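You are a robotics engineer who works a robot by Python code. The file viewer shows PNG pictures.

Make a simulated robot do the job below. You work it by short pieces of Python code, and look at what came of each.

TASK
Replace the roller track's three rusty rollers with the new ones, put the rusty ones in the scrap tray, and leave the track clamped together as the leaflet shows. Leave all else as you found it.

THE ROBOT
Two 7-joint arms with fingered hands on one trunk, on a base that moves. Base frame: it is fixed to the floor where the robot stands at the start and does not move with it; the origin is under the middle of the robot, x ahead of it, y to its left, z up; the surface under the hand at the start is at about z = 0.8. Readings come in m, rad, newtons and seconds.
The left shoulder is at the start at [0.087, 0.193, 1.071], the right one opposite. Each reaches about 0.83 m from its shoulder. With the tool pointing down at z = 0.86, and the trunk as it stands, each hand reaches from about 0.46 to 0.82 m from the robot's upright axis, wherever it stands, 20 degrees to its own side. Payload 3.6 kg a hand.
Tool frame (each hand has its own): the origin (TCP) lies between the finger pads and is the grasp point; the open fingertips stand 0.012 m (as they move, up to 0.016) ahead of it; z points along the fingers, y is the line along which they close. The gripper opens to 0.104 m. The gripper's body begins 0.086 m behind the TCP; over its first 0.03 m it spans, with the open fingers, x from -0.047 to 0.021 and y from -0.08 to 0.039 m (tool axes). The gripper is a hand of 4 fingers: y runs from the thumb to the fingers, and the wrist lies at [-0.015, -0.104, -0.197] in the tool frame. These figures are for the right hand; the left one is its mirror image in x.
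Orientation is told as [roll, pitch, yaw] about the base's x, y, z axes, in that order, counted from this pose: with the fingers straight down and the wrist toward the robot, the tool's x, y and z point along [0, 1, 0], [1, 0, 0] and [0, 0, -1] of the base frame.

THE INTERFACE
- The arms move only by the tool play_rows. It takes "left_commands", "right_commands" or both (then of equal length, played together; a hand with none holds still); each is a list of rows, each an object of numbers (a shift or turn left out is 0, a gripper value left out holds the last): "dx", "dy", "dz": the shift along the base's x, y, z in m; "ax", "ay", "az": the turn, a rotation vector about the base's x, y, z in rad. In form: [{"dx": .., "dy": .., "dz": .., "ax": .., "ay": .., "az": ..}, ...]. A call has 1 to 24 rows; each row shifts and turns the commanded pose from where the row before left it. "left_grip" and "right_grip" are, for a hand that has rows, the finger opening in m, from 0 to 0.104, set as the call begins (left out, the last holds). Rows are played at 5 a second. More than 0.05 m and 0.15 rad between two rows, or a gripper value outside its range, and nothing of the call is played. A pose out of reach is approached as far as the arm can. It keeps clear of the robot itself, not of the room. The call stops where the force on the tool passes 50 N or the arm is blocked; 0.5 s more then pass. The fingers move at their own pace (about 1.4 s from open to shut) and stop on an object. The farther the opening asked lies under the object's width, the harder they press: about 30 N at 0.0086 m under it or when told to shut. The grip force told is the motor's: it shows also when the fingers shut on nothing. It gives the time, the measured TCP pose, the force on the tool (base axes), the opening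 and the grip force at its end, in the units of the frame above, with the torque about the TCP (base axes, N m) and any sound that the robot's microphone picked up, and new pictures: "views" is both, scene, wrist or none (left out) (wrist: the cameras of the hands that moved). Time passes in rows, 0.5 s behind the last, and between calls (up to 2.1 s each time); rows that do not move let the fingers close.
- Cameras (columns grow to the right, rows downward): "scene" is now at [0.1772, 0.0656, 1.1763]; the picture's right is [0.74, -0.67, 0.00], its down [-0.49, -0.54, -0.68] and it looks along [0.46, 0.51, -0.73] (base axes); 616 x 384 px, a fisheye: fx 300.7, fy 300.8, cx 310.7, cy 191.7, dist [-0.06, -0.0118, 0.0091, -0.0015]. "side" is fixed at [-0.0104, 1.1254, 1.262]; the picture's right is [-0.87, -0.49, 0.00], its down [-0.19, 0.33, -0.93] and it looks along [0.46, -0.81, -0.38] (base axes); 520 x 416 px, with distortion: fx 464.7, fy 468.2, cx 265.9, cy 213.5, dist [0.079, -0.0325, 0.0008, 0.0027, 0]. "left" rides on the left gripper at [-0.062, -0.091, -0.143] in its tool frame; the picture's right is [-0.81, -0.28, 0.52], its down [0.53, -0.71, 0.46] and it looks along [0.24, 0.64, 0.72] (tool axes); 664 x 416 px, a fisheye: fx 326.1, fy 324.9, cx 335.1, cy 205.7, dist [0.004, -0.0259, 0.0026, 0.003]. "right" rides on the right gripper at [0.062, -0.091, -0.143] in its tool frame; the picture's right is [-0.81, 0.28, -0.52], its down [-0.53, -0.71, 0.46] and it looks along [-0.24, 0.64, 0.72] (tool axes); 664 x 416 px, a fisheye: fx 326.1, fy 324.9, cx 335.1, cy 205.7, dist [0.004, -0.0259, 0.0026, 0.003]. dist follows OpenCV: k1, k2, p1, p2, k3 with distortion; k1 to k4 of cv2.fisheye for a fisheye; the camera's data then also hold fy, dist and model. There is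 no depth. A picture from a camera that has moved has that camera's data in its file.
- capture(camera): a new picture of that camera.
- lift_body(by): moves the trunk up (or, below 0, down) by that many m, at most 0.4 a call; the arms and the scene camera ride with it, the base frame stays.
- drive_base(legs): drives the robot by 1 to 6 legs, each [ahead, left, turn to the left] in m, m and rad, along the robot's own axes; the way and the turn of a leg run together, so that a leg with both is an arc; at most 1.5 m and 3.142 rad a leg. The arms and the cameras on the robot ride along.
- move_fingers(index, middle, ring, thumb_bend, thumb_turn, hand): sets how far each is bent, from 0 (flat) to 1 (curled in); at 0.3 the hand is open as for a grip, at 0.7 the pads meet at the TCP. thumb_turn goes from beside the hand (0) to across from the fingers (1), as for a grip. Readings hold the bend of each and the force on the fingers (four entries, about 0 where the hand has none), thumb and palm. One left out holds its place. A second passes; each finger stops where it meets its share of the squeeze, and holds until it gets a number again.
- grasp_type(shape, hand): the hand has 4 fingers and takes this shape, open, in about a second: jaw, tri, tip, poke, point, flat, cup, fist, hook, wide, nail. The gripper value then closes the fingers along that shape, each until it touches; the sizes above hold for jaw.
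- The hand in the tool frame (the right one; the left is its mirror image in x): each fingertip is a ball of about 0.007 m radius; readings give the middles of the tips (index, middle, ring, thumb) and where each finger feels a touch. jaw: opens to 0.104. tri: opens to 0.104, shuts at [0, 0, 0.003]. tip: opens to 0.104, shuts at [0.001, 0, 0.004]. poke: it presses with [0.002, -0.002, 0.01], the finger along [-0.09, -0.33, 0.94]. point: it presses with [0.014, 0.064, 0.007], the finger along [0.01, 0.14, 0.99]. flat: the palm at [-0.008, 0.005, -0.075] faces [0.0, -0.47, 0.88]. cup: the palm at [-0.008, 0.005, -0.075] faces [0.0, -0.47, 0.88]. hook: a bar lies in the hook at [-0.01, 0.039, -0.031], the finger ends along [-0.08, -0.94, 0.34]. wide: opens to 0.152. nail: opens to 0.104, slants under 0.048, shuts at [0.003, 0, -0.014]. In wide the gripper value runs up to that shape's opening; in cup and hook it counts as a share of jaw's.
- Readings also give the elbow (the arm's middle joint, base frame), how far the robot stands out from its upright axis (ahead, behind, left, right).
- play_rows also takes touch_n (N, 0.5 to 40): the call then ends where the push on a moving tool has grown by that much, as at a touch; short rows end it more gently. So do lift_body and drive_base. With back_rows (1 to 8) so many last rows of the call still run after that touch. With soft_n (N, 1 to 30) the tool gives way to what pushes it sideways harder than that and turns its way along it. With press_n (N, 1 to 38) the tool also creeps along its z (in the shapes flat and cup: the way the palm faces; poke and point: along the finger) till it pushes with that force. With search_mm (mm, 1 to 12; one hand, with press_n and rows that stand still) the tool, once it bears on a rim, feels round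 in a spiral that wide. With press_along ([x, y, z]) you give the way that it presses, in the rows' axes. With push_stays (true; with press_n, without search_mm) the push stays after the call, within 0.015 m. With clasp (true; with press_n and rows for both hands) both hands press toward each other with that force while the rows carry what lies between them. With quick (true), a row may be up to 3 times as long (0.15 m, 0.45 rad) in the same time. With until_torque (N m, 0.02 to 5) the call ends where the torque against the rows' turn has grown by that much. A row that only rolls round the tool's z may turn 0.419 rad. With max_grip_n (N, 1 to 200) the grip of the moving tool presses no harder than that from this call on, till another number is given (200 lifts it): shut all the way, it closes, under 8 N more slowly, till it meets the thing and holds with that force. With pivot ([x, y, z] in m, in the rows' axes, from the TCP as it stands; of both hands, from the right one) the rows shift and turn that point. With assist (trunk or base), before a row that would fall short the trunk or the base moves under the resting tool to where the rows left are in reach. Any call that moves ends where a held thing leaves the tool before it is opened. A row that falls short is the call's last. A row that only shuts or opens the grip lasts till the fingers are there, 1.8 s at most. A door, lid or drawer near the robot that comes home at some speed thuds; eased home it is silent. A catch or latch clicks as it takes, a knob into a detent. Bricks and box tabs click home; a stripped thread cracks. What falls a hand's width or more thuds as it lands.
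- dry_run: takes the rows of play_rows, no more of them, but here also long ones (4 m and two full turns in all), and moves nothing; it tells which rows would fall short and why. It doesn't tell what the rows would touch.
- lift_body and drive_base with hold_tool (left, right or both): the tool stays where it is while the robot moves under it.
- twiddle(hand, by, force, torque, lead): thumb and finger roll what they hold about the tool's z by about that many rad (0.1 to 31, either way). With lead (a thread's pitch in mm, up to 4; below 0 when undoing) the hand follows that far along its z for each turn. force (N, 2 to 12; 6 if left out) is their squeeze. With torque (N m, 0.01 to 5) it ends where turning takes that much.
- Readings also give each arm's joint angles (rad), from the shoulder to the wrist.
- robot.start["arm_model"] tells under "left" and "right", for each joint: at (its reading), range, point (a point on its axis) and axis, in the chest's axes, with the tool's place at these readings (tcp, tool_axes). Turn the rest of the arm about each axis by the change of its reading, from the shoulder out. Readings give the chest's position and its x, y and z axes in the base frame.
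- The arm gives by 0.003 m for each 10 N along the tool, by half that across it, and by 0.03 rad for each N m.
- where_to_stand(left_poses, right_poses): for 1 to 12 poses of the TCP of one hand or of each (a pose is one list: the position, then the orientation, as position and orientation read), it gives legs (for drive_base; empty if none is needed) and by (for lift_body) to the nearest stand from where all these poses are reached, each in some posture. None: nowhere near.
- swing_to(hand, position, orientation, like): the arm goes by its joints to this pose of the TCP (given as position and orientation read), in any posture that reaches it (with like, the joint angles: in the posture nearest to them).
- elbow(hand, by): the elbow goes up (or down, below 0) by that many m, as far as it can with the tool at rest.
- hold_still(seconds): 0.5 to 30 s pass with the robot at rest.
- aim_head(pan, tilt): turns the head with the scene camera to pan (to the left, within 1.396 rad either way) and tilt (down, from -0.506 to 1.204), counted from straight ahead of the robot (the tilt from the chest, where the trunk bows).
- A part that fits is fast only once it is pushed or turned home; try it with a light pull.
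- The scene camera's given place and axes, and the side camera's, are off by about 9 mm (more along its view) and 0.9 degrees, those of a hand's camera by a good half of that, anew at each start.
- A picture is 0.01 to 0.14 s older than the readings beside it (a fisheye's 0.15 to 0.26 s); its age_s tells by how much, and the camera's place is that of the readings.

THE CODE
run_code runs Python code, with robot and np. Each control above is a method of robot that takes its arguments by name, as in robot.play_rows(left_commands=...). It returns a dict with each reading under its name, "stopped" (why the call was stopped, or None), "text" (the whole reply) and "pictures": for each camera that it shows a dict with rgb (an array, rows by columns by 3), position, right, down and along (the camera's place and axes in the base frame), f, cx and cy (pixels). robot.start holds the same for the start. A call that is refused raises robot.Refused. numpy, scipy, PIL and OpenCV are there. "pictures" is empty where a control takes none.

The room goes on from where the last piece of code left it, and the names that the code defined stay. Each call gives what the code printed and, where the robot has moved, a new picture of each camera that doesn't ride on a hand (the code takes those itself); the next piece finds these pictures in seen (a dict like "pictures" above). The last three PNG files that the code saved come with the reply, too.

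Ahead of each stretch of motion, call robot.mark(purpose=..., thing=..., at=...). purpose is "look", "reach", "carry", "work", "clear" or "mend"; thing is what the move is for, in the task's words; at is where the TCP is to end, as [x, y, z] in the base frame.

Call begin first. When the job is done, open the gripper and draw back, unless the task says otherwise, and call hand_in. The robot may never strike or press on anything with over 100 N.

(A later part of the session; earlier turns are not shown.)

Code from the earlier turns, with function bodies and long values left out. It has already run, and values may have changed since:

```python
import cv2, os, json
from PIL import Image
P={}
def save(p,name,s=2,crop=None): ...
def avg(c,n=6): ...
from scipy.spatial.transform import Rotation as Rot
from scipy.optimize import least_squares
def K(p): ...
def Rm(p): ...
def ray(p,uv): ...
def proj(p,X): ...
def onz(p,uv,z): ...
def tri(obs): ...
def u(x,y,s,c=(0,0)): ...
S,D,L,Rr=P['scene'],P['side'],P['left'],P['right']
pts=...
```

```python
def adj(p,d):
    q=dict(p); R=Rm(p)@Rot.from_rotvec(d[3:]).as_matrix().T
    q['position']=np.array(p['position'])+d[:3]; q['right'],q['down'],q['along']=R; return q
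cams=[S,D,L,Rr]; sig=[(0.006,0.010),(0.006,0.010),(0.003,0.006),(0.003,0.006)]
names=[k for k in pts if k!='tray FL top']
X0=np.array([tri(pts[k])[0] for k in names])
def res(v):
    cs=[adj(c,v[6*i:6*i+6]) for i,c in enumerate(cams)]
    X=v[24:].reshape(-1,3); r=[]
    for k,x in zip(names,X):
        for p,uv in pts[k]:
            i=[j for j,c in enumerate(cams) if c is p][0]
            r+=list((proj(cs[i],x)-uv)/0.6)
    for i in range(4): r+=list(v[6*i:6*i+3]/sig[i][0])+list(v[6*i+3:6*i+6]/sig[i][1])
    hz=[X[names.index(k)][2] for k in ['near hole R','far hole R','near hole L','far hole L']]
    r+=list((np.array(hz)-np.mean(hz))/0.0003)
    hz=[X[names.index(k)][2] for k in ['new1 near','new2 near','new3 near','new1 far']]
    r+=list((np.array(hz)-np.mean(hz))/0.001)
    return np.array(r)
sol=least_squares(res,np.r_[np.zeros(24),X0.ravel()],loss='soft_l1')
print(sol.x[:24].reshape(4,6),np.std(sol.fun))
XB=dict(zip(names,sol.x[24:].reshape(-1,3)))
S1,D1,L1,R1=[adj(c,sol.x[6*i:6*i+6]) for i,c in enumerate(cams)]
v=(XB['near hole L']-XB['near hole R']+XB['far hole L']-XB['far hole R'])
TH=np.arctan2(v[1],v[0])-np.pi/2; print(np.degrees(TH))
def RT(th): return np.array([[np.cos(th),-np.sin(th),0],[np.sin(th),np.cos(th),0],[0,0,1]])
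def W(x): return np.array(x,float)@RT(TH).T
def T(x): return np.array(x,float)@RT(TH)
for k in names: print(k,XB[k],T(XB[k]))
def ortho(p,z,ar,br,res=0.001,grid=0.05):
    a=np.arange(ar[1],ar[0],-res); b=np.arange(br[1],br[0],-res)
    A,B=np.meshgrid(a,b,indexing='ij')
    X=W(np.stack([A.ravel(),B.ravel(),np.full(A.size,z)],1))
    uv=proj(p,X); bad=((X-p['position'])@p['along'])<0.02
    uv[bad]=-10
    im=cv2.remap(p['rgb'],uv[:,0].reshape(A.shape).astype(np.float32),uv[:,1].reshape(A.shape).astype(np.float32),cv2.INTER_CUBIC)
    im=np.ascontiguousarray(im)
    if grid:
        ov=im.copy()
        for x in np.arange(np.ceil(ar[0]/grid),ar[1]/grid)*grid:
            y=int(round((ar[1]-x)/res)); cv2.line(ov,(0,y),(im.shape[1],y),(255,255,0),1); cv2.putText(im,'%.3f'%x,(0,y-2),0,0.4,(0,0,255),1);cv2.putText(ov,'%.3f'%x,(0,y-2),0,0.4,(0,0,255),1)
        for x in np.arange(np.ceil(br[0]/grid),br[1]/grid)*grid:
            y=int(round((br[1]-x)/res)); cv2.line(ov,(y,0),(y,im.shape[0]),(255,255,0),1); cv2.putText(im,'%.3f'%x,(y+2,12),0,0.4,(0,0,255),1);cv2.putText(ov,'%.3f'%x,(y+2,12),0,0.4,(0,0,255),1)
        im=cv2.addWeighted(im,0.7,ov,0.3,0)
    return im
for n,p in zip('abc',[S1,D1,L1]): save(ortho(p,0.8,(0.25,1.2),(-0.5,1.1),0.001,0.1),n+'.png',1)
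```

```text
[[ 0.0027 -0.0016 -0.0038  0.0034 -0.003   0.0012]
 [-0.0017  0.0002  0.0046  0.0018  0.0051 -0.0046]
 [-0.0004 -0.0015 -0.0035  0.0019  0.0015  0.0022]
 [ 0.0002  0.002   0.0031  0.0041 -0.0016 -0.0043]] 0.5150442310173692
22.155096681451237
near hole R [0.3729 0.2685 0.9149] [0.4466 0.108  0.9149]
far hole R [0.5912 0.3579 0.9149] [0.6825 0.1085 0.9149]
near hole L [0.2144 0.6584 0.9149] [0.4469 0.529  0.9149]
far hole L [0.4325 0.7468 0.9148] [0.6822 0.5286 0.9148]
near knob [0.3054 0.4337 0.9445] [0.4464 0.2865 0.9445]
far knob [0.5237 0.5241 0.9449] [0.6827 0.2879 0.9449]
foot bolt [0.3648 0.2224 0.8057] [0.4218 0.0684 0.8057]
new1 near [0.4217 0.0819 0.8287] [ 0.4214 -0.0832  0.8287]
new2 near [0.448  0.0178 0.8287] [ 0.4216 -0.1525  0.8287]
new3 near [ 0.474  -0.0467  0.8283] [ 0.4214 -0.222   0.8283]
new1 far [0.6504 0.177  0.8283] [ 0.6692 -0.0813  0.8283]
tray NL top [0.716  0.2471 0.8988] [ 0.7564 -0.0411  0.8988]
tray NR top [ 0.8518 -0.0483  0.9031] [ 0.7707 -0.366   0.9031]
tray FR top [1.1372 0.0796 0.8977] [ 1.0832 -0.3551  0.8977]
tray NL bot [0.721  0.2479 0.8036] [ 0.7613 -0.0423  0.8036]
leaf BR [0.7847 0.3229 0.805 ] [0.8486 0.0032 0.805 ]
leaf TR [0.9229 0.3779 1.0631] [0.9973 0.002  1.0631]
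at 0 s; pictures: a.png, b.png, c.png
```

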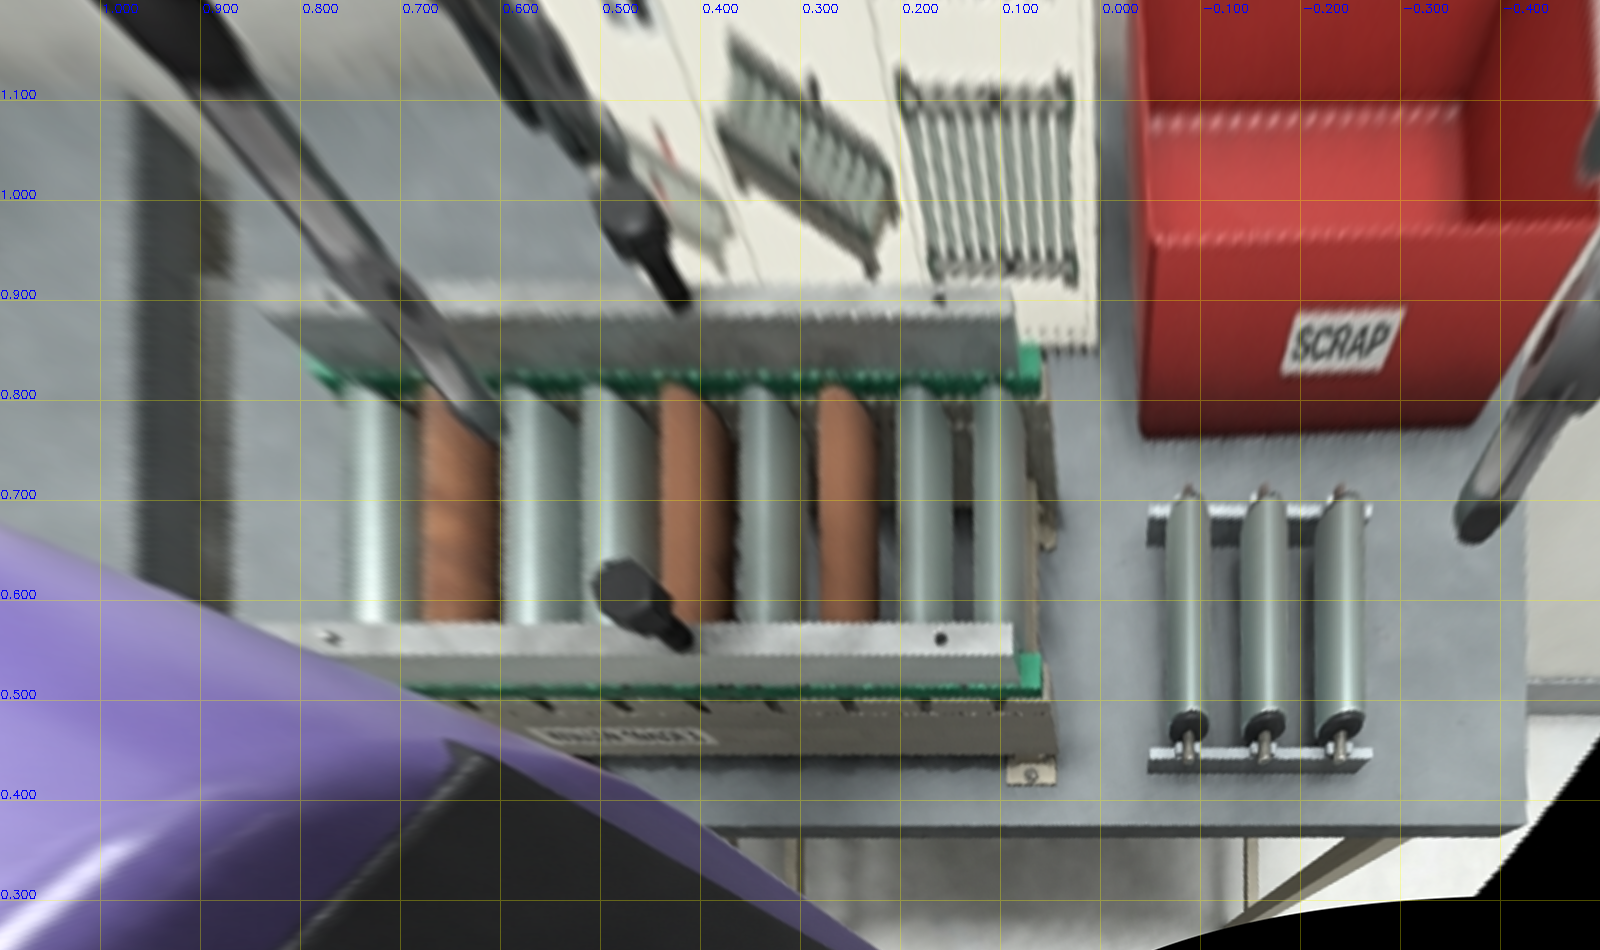

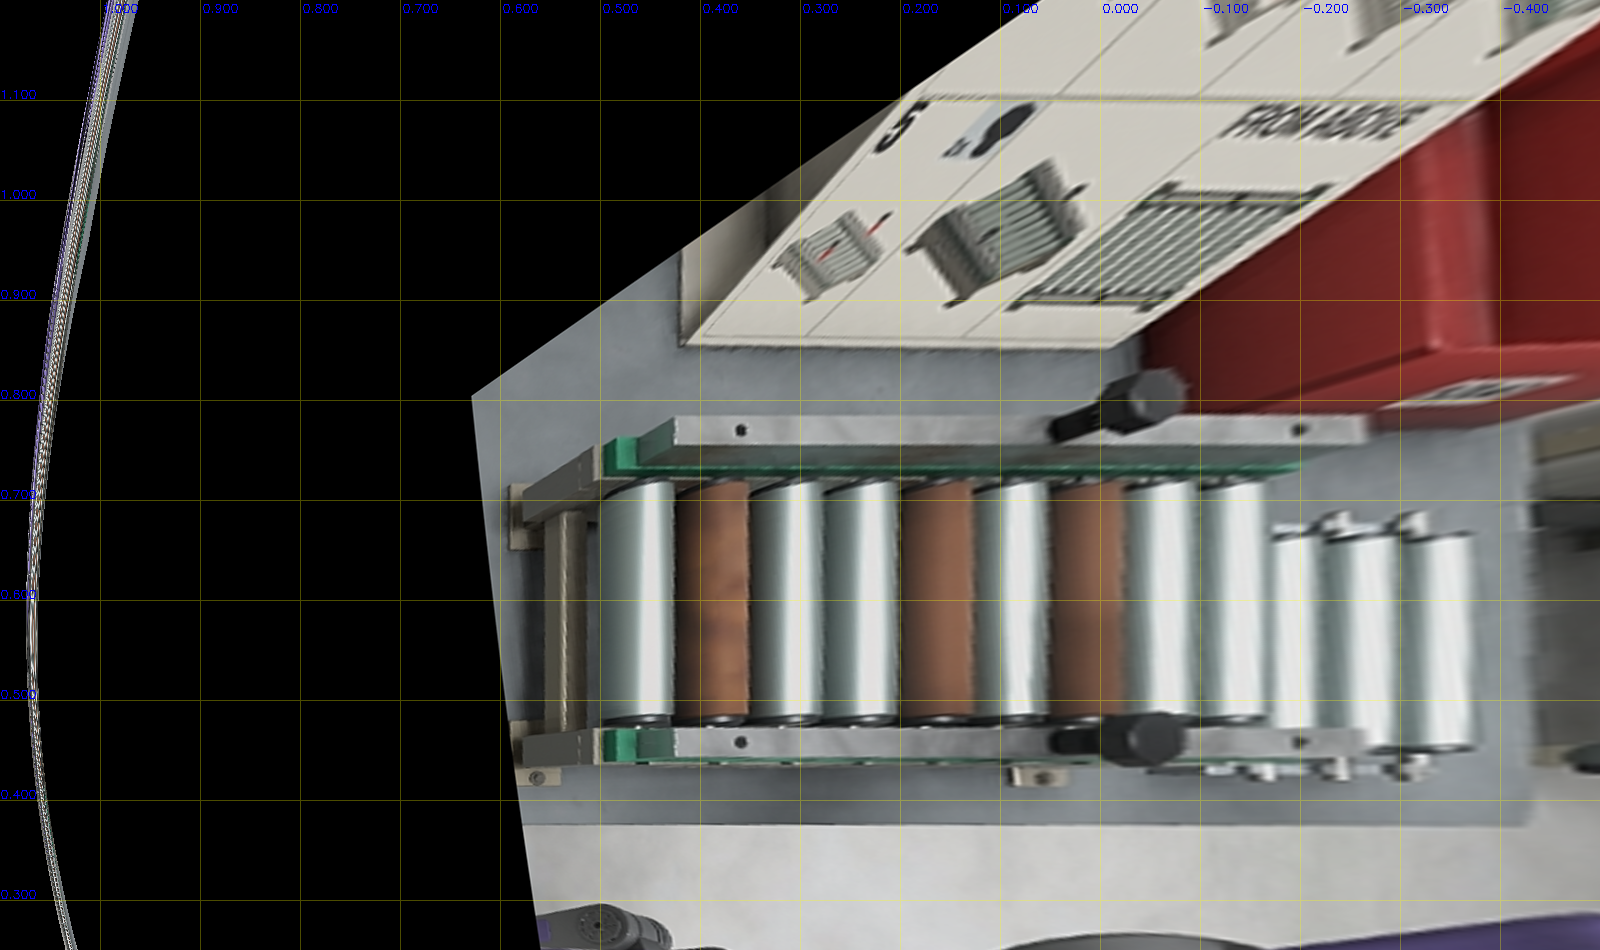

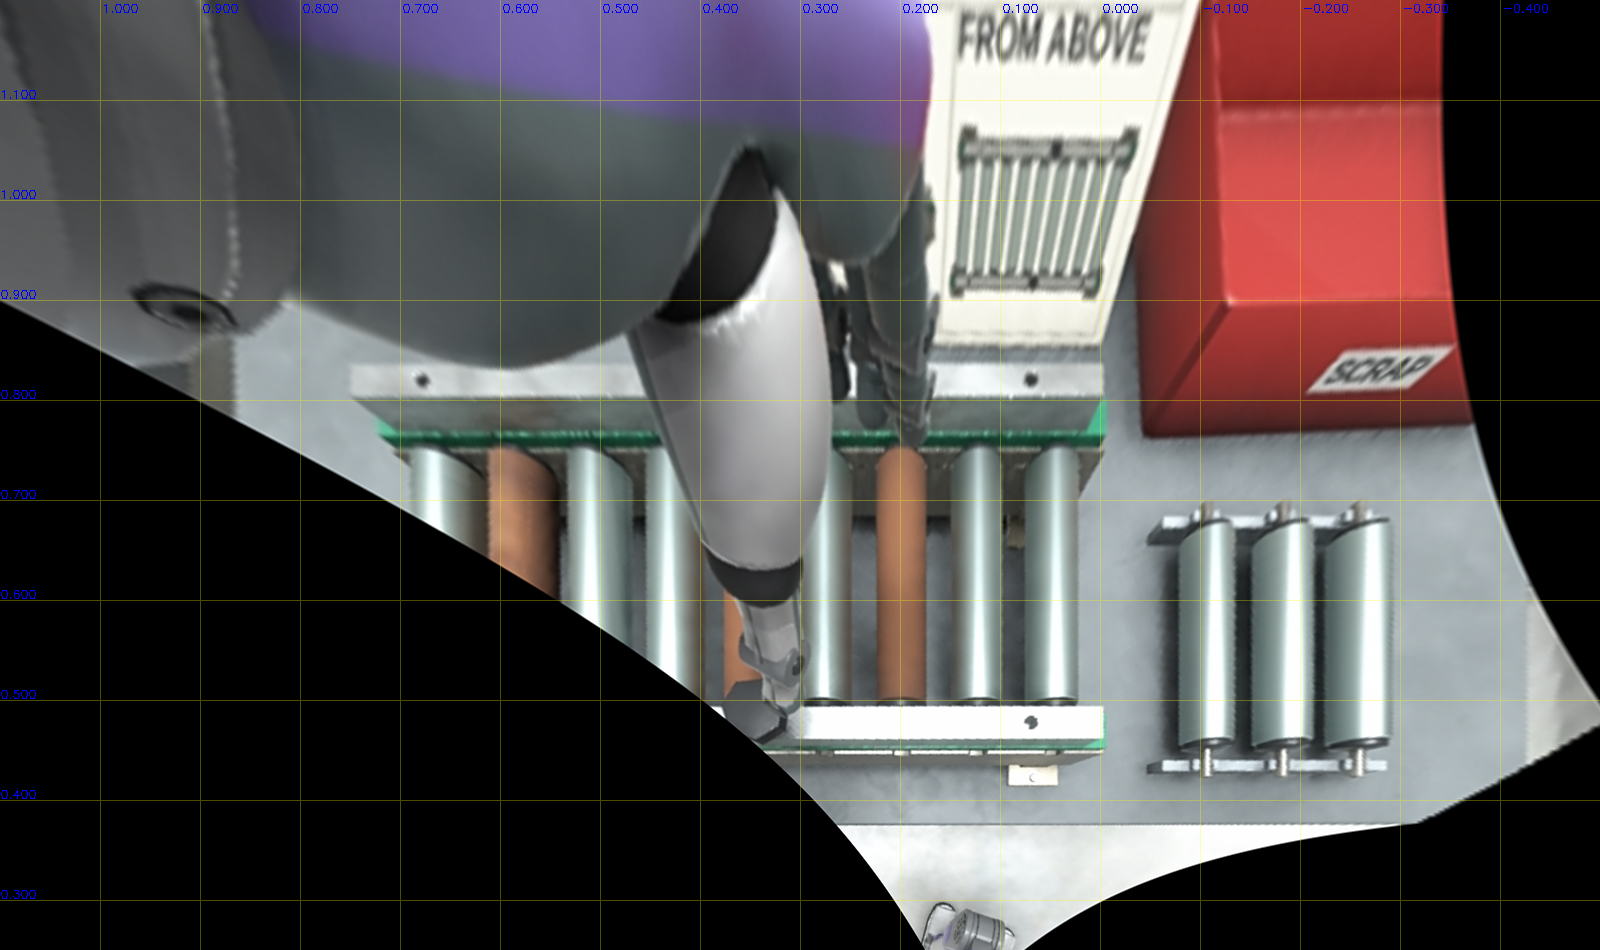

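```python
def plane_view(p,o,ex,ey,xr,yr,res,grid=0.01,lab=True):
    # o,ex,ey in track frame; picture right = ex, up = ey
    xs=np.arange(xr[0],xr[1],res); ys=np.arange(yr[1],yr[0],-res)
    Y,X=np.meshgrid(ys,xs,indexing='ij')
    Pt=W(np.array(o)+X.ravel()[:,None]*np.array(ex)+Y.ravel()[:,None]*np.array(ey))
    uv=proj(p,Pt)
    im=cv2.remap(p['rgb'],uv[:,0].reshape(X.shape).astype(np.float32),uv[:,1].reshape(X.shape).astype(np.float32),cv2.INTER_CUBIC)
    im=np.ascontiguousarray(im); ov=im.copy()
    if grid:
        for x in np.arange(np.ceil(xr[0]/grid),xr[1]/grid)*grid:
            c=int(round((x-xr[0])/res)); cv2.line(ov,(c,0),(c,im.shape[0]),(255,255,0),1)
        for y in np.arange(np.ceil(yr[0]/grid),yr[1]/grid)*grid:
            c=int(round((yr[1]-y)/res)); cv2.line(ov,(0,c),(im.shape[1],c),(255,255,0),1)
        im=cv2.addWeighted(im,0.75,ov,0.25,0)
        for x in np.arange(np.ceil(xr[0]/grid),xr[1]/grid)*grid:
            c=int(round((x-xr[0])/res)); cv2.putText(im,'%d'%round(abs(x)*1000),(c+2,12),0,0.4,(255,0,0),1)
        for y in np.arange(np.ceil(yr[0]/grid),yr[1]/grid)*grid:
            c=int(round((yr[1]-y)/res)); cv2.putText(im,'%d'%round(abs(y)*1000),(0,c-2),0,0.4,(255,0,0),1)
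    return im
save(plane_view(D1,[0,0.575,0],[-1,0,0],[0,0,1],(-0.72,-0.40),(0.79,0.93),0.0002),'a.png',1)
save(plane_view(S1,[0.435,0,0],[0,-1,0],[0,0,1],(-0.36,-0.03),(0.79,0.97),0.0002),'b.png',1)
save(plane_view(L1,[0,0,0.878],[0,-1,0],[1,0,0],(-0.36,-0.03),(0.41,0.73),0.00025),'c.png',1)
```

```text
at 0 s; pictures: a.png, b.png, c.png
```

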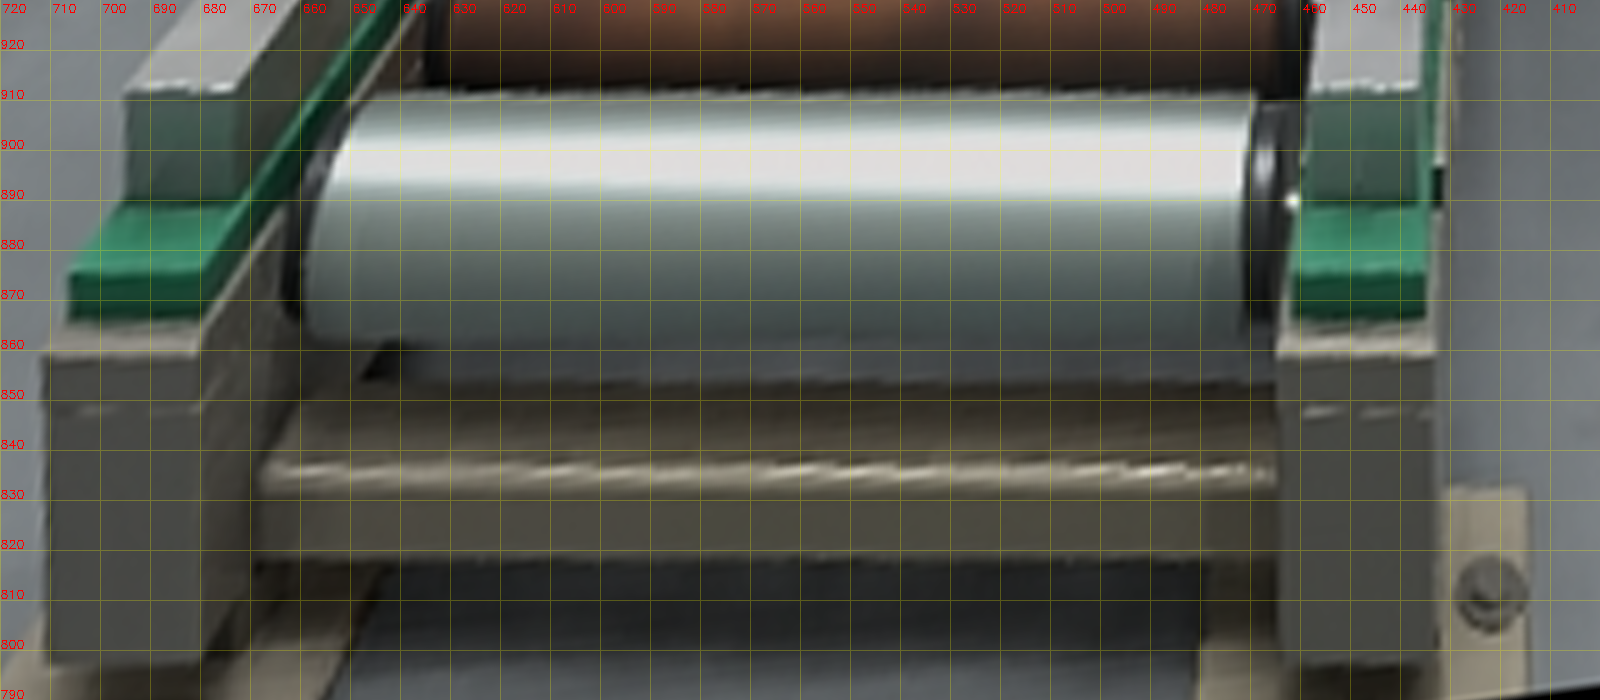

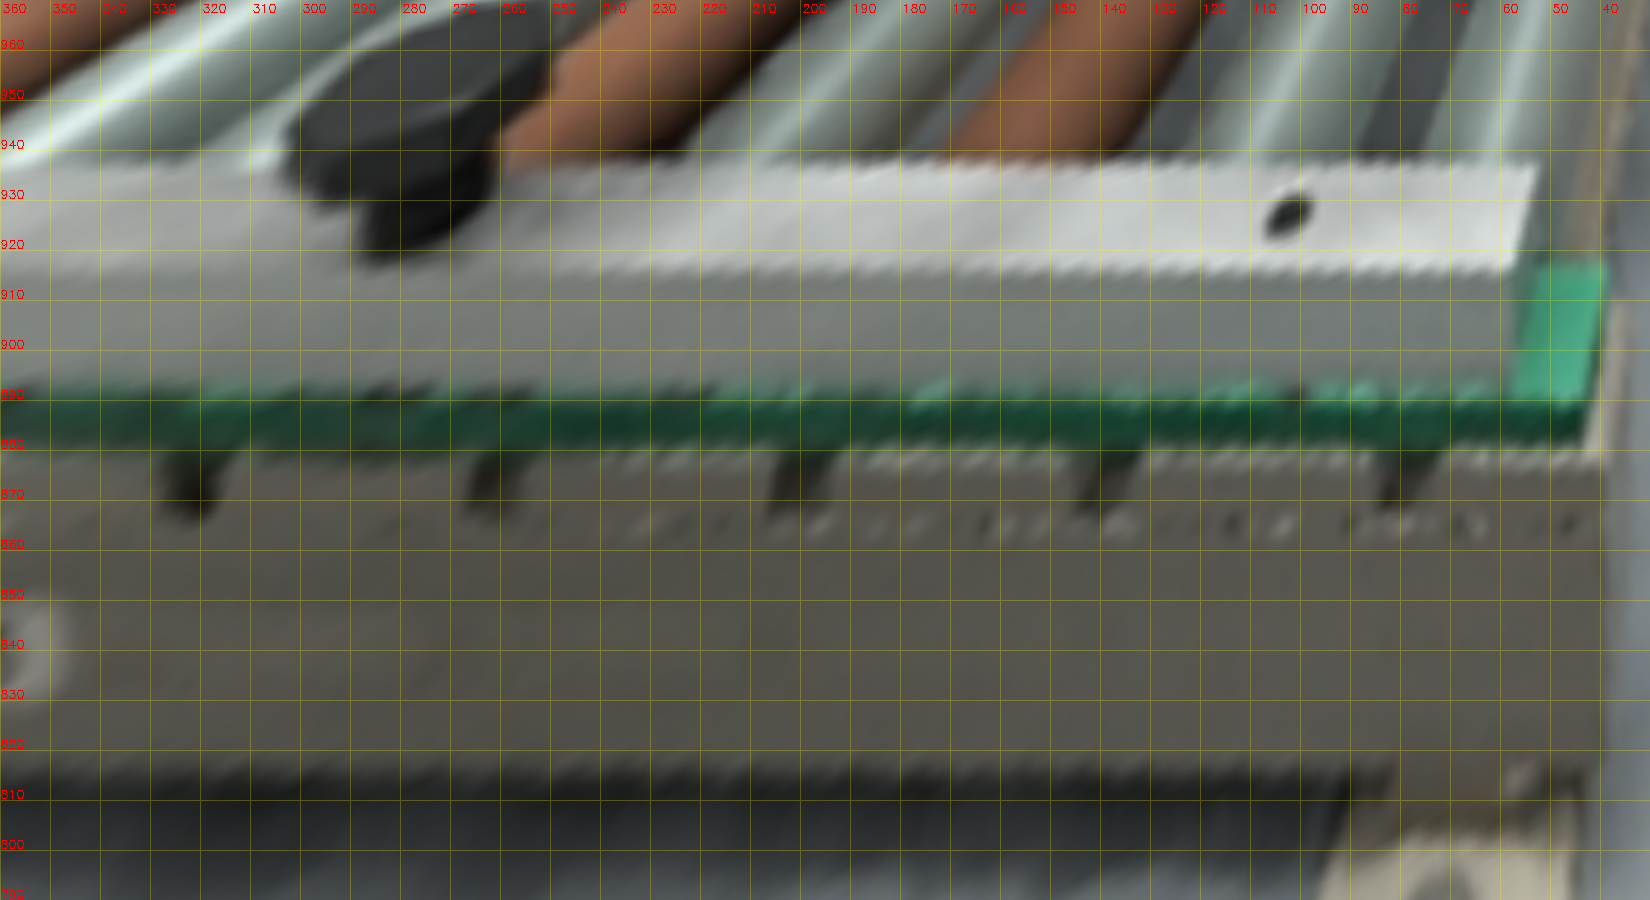

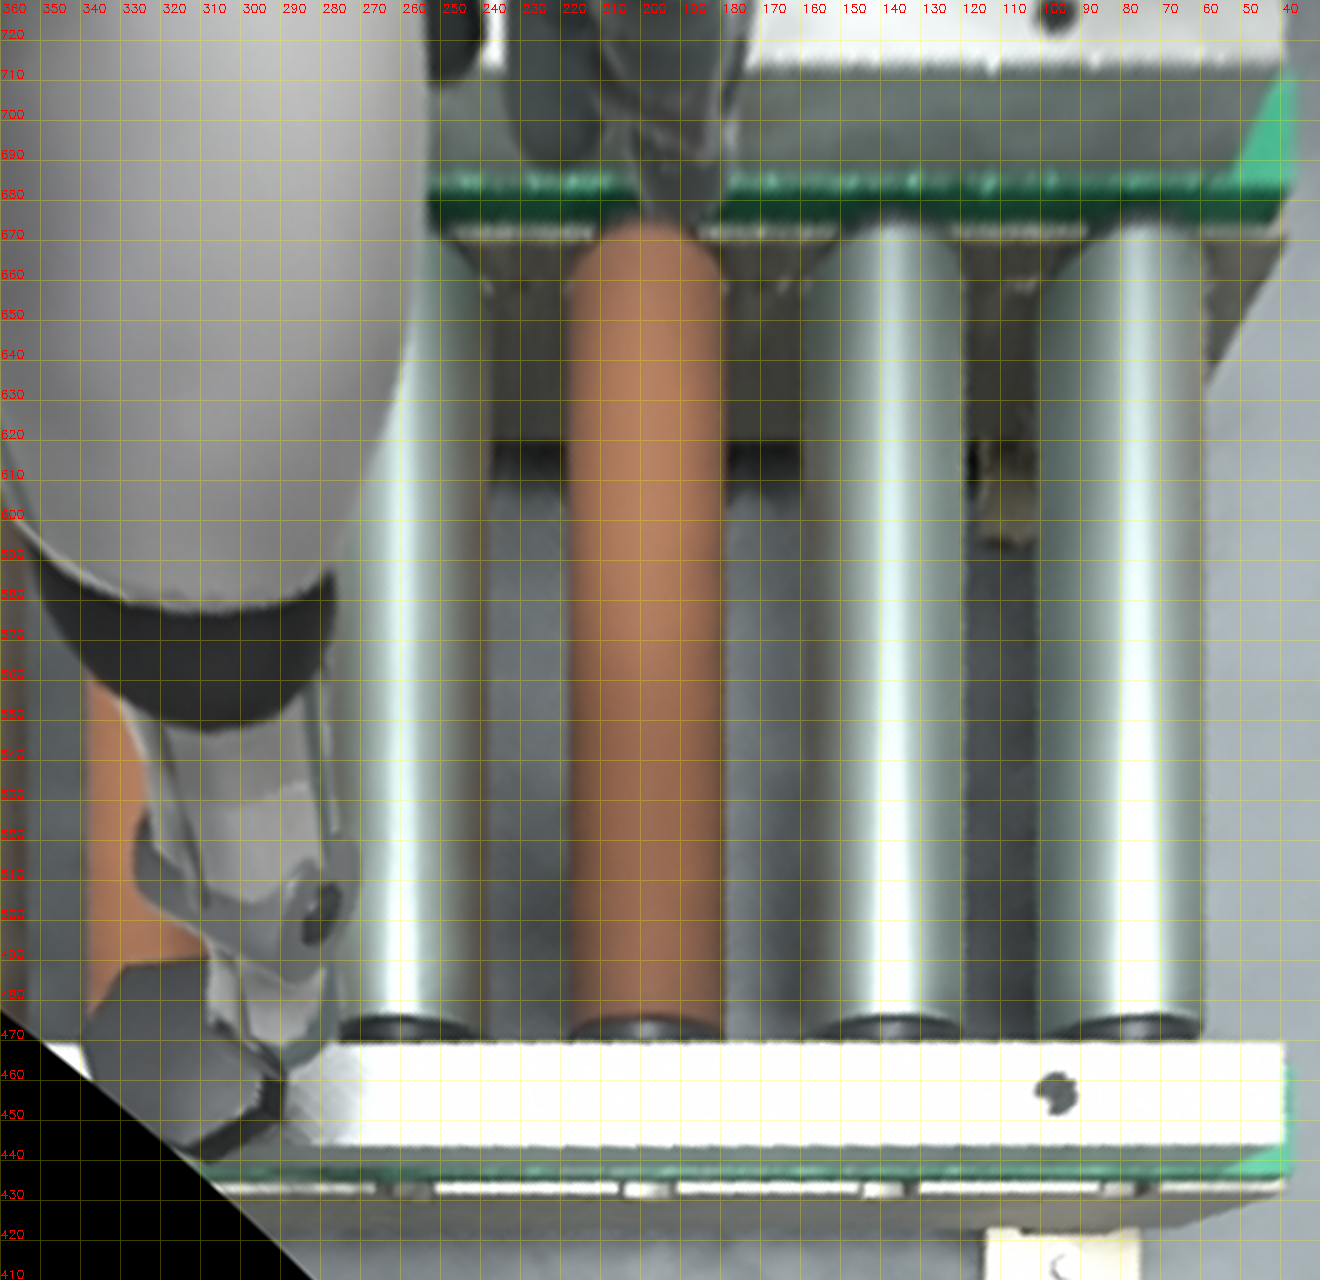

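```python
AM=robot.start['arm_model']
R0=np.array([[0,1,0],[1,0,0],[0,0,-1.]]).T
def Rori(o): return Rot.from_euler('xyz',o).as_matrix()@R0
def fk(h,q,full=False):
    m=AM[h]; R=np.eye(3); t=np.zeros(3); pts_=[];axs=[]
    for i in range(7):
        ax=np.array(m['axis'][i]); ax=ax/np.linalg.norm(ax); p=np.array(m['point'][i])
        pts_.append(R@p+t); axs.append(R@ax)
        Ri=Rot.from_rotvec(ax*(q[i]-m['at'][i])).as_matrix()
        t=R@(p-Ri@p)+t; R=R@Ri
    pos=R@np.array(m['tcp'])+t; Rt=R@np.array(m['tool_axes']).T
    return (pos,Rt,np.array(pts_),np.array(axs)) if full else (pos,Rt)
CH0=(np.array([0.0688,0,1.0818]),np.array(robot.start['chest axes']).T)
def ik(h,pos,R,q0=None,ch=CH0,n=1,margin=0.03):
    pc=ch[1].T@(np.array(pos)-ch[0]); Rc=ch[1].T@R
    rg=np.array(AM[h]['range']); best=None
    rng=np.random.default_rng(0)
    for k in range(n):
        q=np.array(AM[h]['at'] if q0 is None else q0,float) if k==0 else rng.uniform(rg[:,0],rg[:,1])
        for it in range(80):
            p,Rt,ps,ax=fk(h,q,True)
            e=np.r_[pc-p,0.3*Rot.from_matrix(Rc@Rt.T).as_rotvec()]
            if np.linalg.norm(e)<2e-4: break
            J=np.r_[np.cross(ax,p-ps).T,0.3*ax.T]
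            free=np.ones(7)
            for _ in range(3):
                Jf=J*free
                dq=Jf.T@np.linalg.solve(Jf@Jf.T+1e-4*np.eye(6),e)
                bad=((q<=rg[:,0]+margin+1e-6)&(dq<0))|((q>=rg[:,1]-margin-1e-6)&(dq>0))
                if not bad.any(): break
                free[bad]=0
            dq*=min(1,0.3/max(np.abs(dq).max(),1e-9))
            q=np.clip(q+dq,rg[:,0]+margin,rg[:,1]-margin)
        err=np.linalg.norm(e)
        if best is None or err<best[0]: best=(err,q,ch[1]@ps[3]+ch[0])
        if err<5e-4: break
    return best
for y in [0.03,0.09,0.15,0.21]:
  for z in [0.812,0.89,0.95,1.0]:
    s=''
    for x in np.arange(0.34,0.88,0.02):
        e,q,el=ik('left',[x,y,z],Rori([0,0,0])); s+='#' if e<5e-4 else '.'
    print(y,z,s)
print(ik('left',[0.42,0.15,0.89],Rori([0,0,0])),ik('left',[0.78,0.15,0.812],Rori([0,0,0])))
def pose(t,yaw=0): return list(W(t))+[0,0,TH+yaw]
for poses in [[(0.447,0.89),(0.682,0.89)],[(0.447,0.89),(0.682,0.89),(0.76,0.812)],[(0.447,0.89),(0.682,0.89),(0.81,0.812),(0.81,0.96),(0.447,0.96)]]:
    r=robot.where_to_stand(left_poses=[pose([a,0.468,z]) for a,z in poses],right_poses=[pose([a,0.168,z]) for a,z in poses]); print(r['text'])
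```

```text
0.03 0.812 ...........................
0.03 0.89 ...........................
0.03 0.95 ...........................
0.03 1.0 ...........................
0.09 0.812 ....##########.............
0.09 0.89 .....##########............
0.09 0.95 ....##########.............
0.09 1.0 ...###########.............
0.15 0.812 .....#############.........
0.15 0.89 .....#############.........
0.15 0.95 .....#############.........
0.15 1.0 ....#############..........
0.21 0.812 .....###############.......
0.21 0.89 .....###############.......
0.21 0.95 .....###############.......
0.21 1.0 ....###############........
(np.float64(0.014563358975023182), array([-0.0964,  2.3552,  0.6831,  2.4833,  1.0893, -1.0127,  1.7521]), array([0.2521, 0.4005, 1.2354])) (np.float64(0.12184005601126349), array([-0.9815,  2.5356,  1.3701,  1.0548,  1.1857, -0.847 ,  0.8466]), array([0.3557, 0.3464, 1.0329]))
legs: [[0.075, 0.075, 0.0], [0.0, 0.0, 0.524]]
by: 0.0
legs: [[0.15, 0.225, 0.0], [0.0, 0.0, 0.262]]
by: 0.2
legs: None
by: None
at 0 s; pictures: scene, side
```

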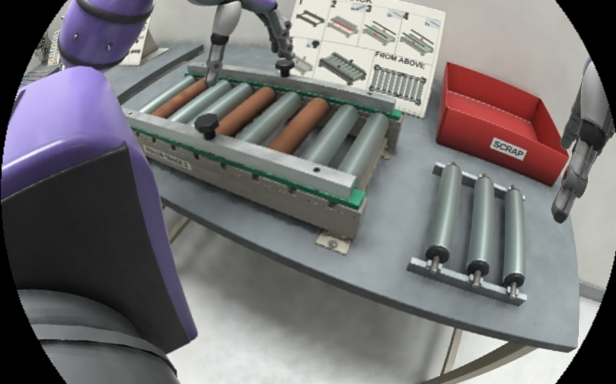

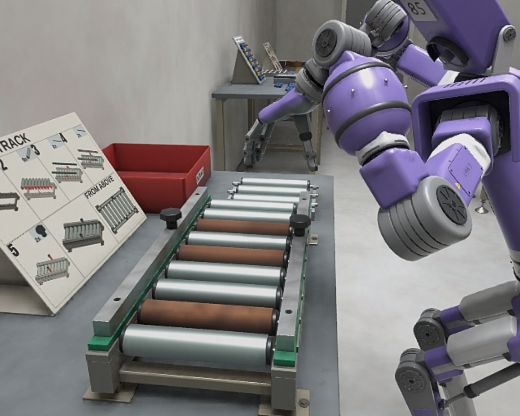

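```python
import time
t0=time.time()
for y in [0.09,0.15,0.21,0.28]:
  for z in [0.812,0.89]:
    s=''
    for x in np.arange(0.36,0.86,0.02):
        e,q,el=ik('left',[x,y,z],Rori([0,0,0]),n=8); s+='#' if e<5e-4 else '.'
    print(y,z,s,time.time()-t0)
for x in [0.45,0.55,0.65,0.7,0.75]: print(x,ik('left',[x,0.15,0.89],Rori([0,0,0]),n=20))
```

```text
0.09 0.812 ...###################... 5.540796756744385
0.09 0.89 ....##################... 11.789787530899048
0.15 0.812 ....##################... 16.24990940093994
0.15 0.89 ....##################... 21.424094200134277
0.21 0.812 ....##################... 25.75159239768982
0.21 0.89 ....##################... 31.177541255950928
0.28 0.812 ...###################... 34.525290966033936
0.28 0.89 ...###################... 37.641807556152344
0.45 (np.float64(0.00013557798287352078), array([-0.1466,  2.3381,  0.7103,  2.4391,  1.0501, -1.0207,  1.7296]), array([0.2576, 0.404 , 1.2249]))
0.55 (np.float64(0.00012050086064801117), array([-0.2647,  2.4666,  0.7322,  2.051 ,  1.1791, -0.8529,  1.5031]), array([0.2937, 0.3723, 1.2204]))
0.65 (np.float64(6.228147707786074e-06), array([-0.5479,  2.5356,  0.9888,  1.5935,  1.316 , -0.8812,  1.135 ]), array([0.3382, 0.3503, 1.1674]))
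0.7 (np.float64(6.921237932754944e-06), array([ 1.9255,  0.5149, -1.089 ,  1.3111, -2.2876,  1.3503, -2.4543]), array([0.3645, 0.3237, 1.0152]))
0.75 (np.float64(9.12562678389684e-06), array([ 2.5333, -0.3612,  2.4222,  0.9416, -1.9963, -0.6613, -0.4926]), array([0.3722, 0.1003, 1.1565]))
at 0 s; pictures: none, as the robot has not moved
```

```python
last=robot.start
def rows_between(p0,R0_,targets):
    rows=[];p=np.array(p0,float);R=R0_
    for pt,Rt in targets:
        d=np.array(pt)-p; w=Rot.from_matrix(Rt@R.T).as_rotvec()
        rows.append(dict(dx=d[0],dy=d[1],dz=d[2],ax=w[0],ay=w[1],az=w[2])); p=np.array(pt);R=Rt
    return [{k:float(v) for k,v in r.items()} for r in rows]
path=[(0.46,0.97),(0.46,0.89),(0.46,0.96),(0.55,0.96),(0.65,0.96),(0.70,0.96),(0.74,0.96),(0.76,0.95),(0.76,0.812),(0.78,0.812),(0.80,0.812)]
for y in [0.15,0.21]:
  for h,s in [('left',1),('right',-1)]:
    rows=rows_between(last[h+'_position'],Rori(last[h+'_orientation']),[([x,s*y,z],R0) for x,z in path])
    r=robot.dry_run(**{h+'_commands':rows}); print(h,y,r['text']); 
print(r.keys())
```

```text
left 0.15 left hand would fall short: row 6, 7, 8, 9, 10, 11 (row 6: joint 2 at its end (1 is at the shoulder); short by 0.011 m and 0.0 rad; the last pose is in reach with the trunk moved by -0.05 m; with assist the robot looks for a place from which the rows are in reach)
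left fingertips at the last pose, as now bent (base frame): [[0.859, 0.144, 0.809], [0.86, 0.161, 0.808], [0.861, 0.178, 0.812], [0.742, 0.15, 0.81]]
right 0.15 right hand would fall short: row 11 (row 11: the arm is stretched; short by 0.009 m and 0.0 rad; the last pose is in reach with the trunk moved by -0.05 m; with assist the robot looks for a place from which the rows are in reach)
right fingertips at the last pose, as now bent (base frame): [[0.857, -0.144, 0.809], [0.858, -0.161, 0.808], [0.858, -0.178, 0.812], [0.74, -0.15, 0.81]]
left 0.21 left hand would fall short: row 7, 8, 9, 10, 11 (row 7: joint 2 at its end (1 is at the shoulder); short by 0.015 m and 0.0 rad; the last pose is in reach with the trunk moved by -0.05 m; with assist the robot looks for a place from which the rows are in reach)
left fingertips at the last pose, as now bent (base frame): [[0.859, 0.204, 0.809], [0.86, 0.221, 0.808], [0.861, 0.238, 0.812], [0.742, 0.21, 0.81]]
right 0.21 right hand would fall short: row 11 (row 11: joint 7 at its end (1 is at the shoulder); short by 0.009 m and 0.0 rad; the last pose is in reach with the trunk moved by -0.05 m; with assist the robot looks for a place from which the rows are in reach)
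right fingertips at the last pose, as now bent (base frame): [[0.857, -0.204, 0.809], [0.858, -0.221, 0.808], [0.858, -0.238, 0.812], [0.74, -0.21, 0.81]]
dict_keys(['stopped', 'text', 'right hand would fall short', 'right fingertips at the last pose, as now bent (base frame)', 'pictures'])
at 0 s; pictures: scene, side
```

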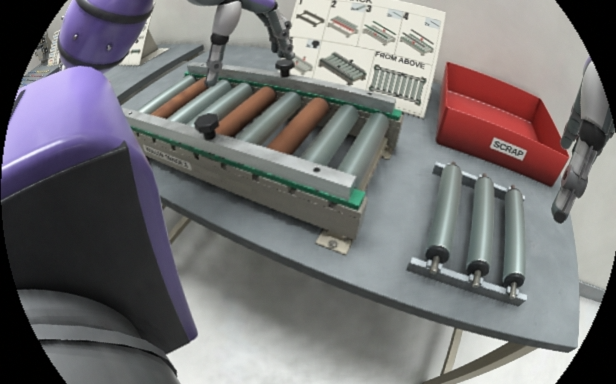

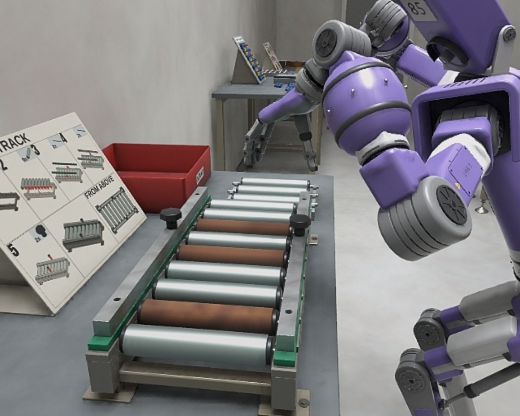

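```python
LOG=[]
def upd(r,show=True):
    global last
    if 'left_position' in r: last=r
    LOG.append({k:v for k,v in r.items() if k!='pictures'})
    if show: brief(r)
    return r
def brief(r=None,hands=('left','right')):
    r=r or last
    print('t',r.get('clock'),'stopped:',r.get('stopped'))
    known=set(robot.start.keys())
    for k,v in r.items():
        if k not in known: print('  ',k,':',v)
    for h in hands:
        if h+'_position' in r:
            o=np.array(r[h+'_orientation'])-[0,0,TH]
            print(' ',h,'T',T(r[h+'_position']),'o',o,'F',T(r[h+'_force']).round(1),'M',T(r[h+'_wrist_torque']).round(2),'w',r[h+'_gripper_width'],'gf',r[h+'_grip_force'],r[h+'_finger forces'])
            print('     q',r[h+'_joint angles'])
def drive_to(a,b,th=None,**kw):
    th=TH if th is None else th
    x,y,h=last['robot x, y, heading']; d=RT(h).T@(W([a,b,0])-[x,y,0]); dt=th-h
    k=1 if abs(dt)<1e-4 else (dt/2)/np.sin(dt/2)
    v=RT(-dt/2)@d*k
    r=upd(robot.drive_base(legs=[[float(v[0]),float(v[1]),float(dt)]],**kw))
    x,y,h=r['robot x, y, heading']; print('base T',T([x,y,0]),h-TH); return r
robot.mark(purpose='reach',thing='star knobs of the roller track',at=[float(x) for x in W([0.447,0.288,0.94])])
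r=drive_to(0.0,0.318)
r=upd(robot.aim_head(pan=0.0,tilt=0.25))
print(r['text'])
P2={c:avg(c,3) for c in ['scene','left','right','side']}
save(P2['scene'],'a.png',2.5);save(P2['left'],'b.png');save(P2['right'],'c.png')
```

```text
t 3.6 stopped: None
  left T [0.3673 0.7073 1.0291] o [ 0.001  -0.001  -0.0027] F [0.  0.1 0. ] M [-0.01  0.01 -0.01] w 0.1034 gf 0.2 [0.1, 0.0, 0.1, 0.0, 0.1, 0.0]
     q [0.375, 1.323, 1.045, 2.244, 1.545, -1.796, 0.466]
  right T [0.4207 0.3388 1.0688] o [-0.001   0.001  -0.0027] F [0.  0.  0.1] M [ 0.   -0.02  0.  ] w 0.1036 gf 0.0 [0.0, 0.1, 0.0, 0.1, 0.0, 0.0]
     q [2.512, 0.335, -1.203, 2.065, -1.709, 1.934, -1.491]
base T [-0.0007  0.3255  0.    ] -0.0036793831889934125
t 5.1 stopped: None
  left T [0.367  0.7078 1.0291] o [ 0.001  -0.001  -0.0027] F [ 0.5 -0.2 -0.4] M [ 0.01 -0.04 -0.02] w 0.1034 gf 0.0 [0.0, 0.1, 0.0, 0.0, 0.0, 0.0]
     q [0.375, 1.323, 1.045, 2.244, 1.546, -1.796, 0.466]
  right T [0.4205 0.3394 1.0689] o [-0.001   0.001  -0.0027] F [ 0.1 -0.4  0.5] M [-0.01  0.04  0.05] w 0.1036 gf 0.1 [0.0, 0.1, 0.1, 0.0, 0.1, 0.0]
     q [2.512, 0.335, -1.203, 2.065, -1.709, 1.934, -1.491]
clock: 5.1
left_position: [0.073, 0.794, 1.0291]
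left_orientation: [0.001, -0.001, 0.384]
left_force: [0.5, 0.0, -0.4]
left_wrist_torque: [0.02, -0.03, -0.02]
left_gripper_width: 0.1034
left_grip_force: 0.0
left_shape: jaw
left_bend: [0.3, 0.3, 0.3, 0.3, 0.97]
left_finger forces: [0.0, 0.1, 0.0, 0.0, 0.0, 0.0]
left_fingertips: [[-0.0063, 0.0583, 0.0024], [0.0119, 0.0587, 0.0038], [0.0278, 0.0598, -0.0001], [0.0005, -0.058, 0.0019]]
left_joint angles: [0.375, 1.323, 1.045, 2.244, 1.546, -1.796, 0.466]
left_elbow: [-0.2256, 0.797, 1.0167]
right_position: [0.2615, 0.4729, 1.0689]
right_orientation: [-0.001, 0.001, 0.384]
right_force: [0.2, -0.3, 0.5]
right_wrist_torque: [-0.02, 0.03, 0.05]
right_gripper_width: 0.1036
right_grip_force: 0.1
right_shape: jaw
right_bend: [0.3, 0.3, 0.3, 0.3, 0.97]
right_finger forces: [0.0, 0.1, 0.1, 0.0, 0.1, 0.0]
right_fingertips: [[0.006, 0.0587, 0.0034], [-0.0109, 0.0588, 0.0046], [-0.0286, 0.059, -0.0002], [-0.0001, -0.0583, 0.0022]]
right_joint angles: [2.512, 0.335, -1.203, 2.065, -1.709, 1.934, -1.491]
right_elbow: [0.3222, 0.1887, 1.1873]
trunk travel left (down, up): [-0.3, 0.236]
robot x, y, heading: [-0.1235, 0.3014, 0.383]
stands out: [0.496, 0.284, 0.569, 0.334]
chest position: [-0.0566, 0.3265, 1.0818]
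chest axes: [[0.7663, 0.3098, -0.5628], [-0.3748, 0.9271, 0.0], [0.5218, 0.2109, 0.8266]]
head pan, tilt: [0.002, 0.251]
at 5 s; pictures: scene, side, a.png, b.png, c.png
```

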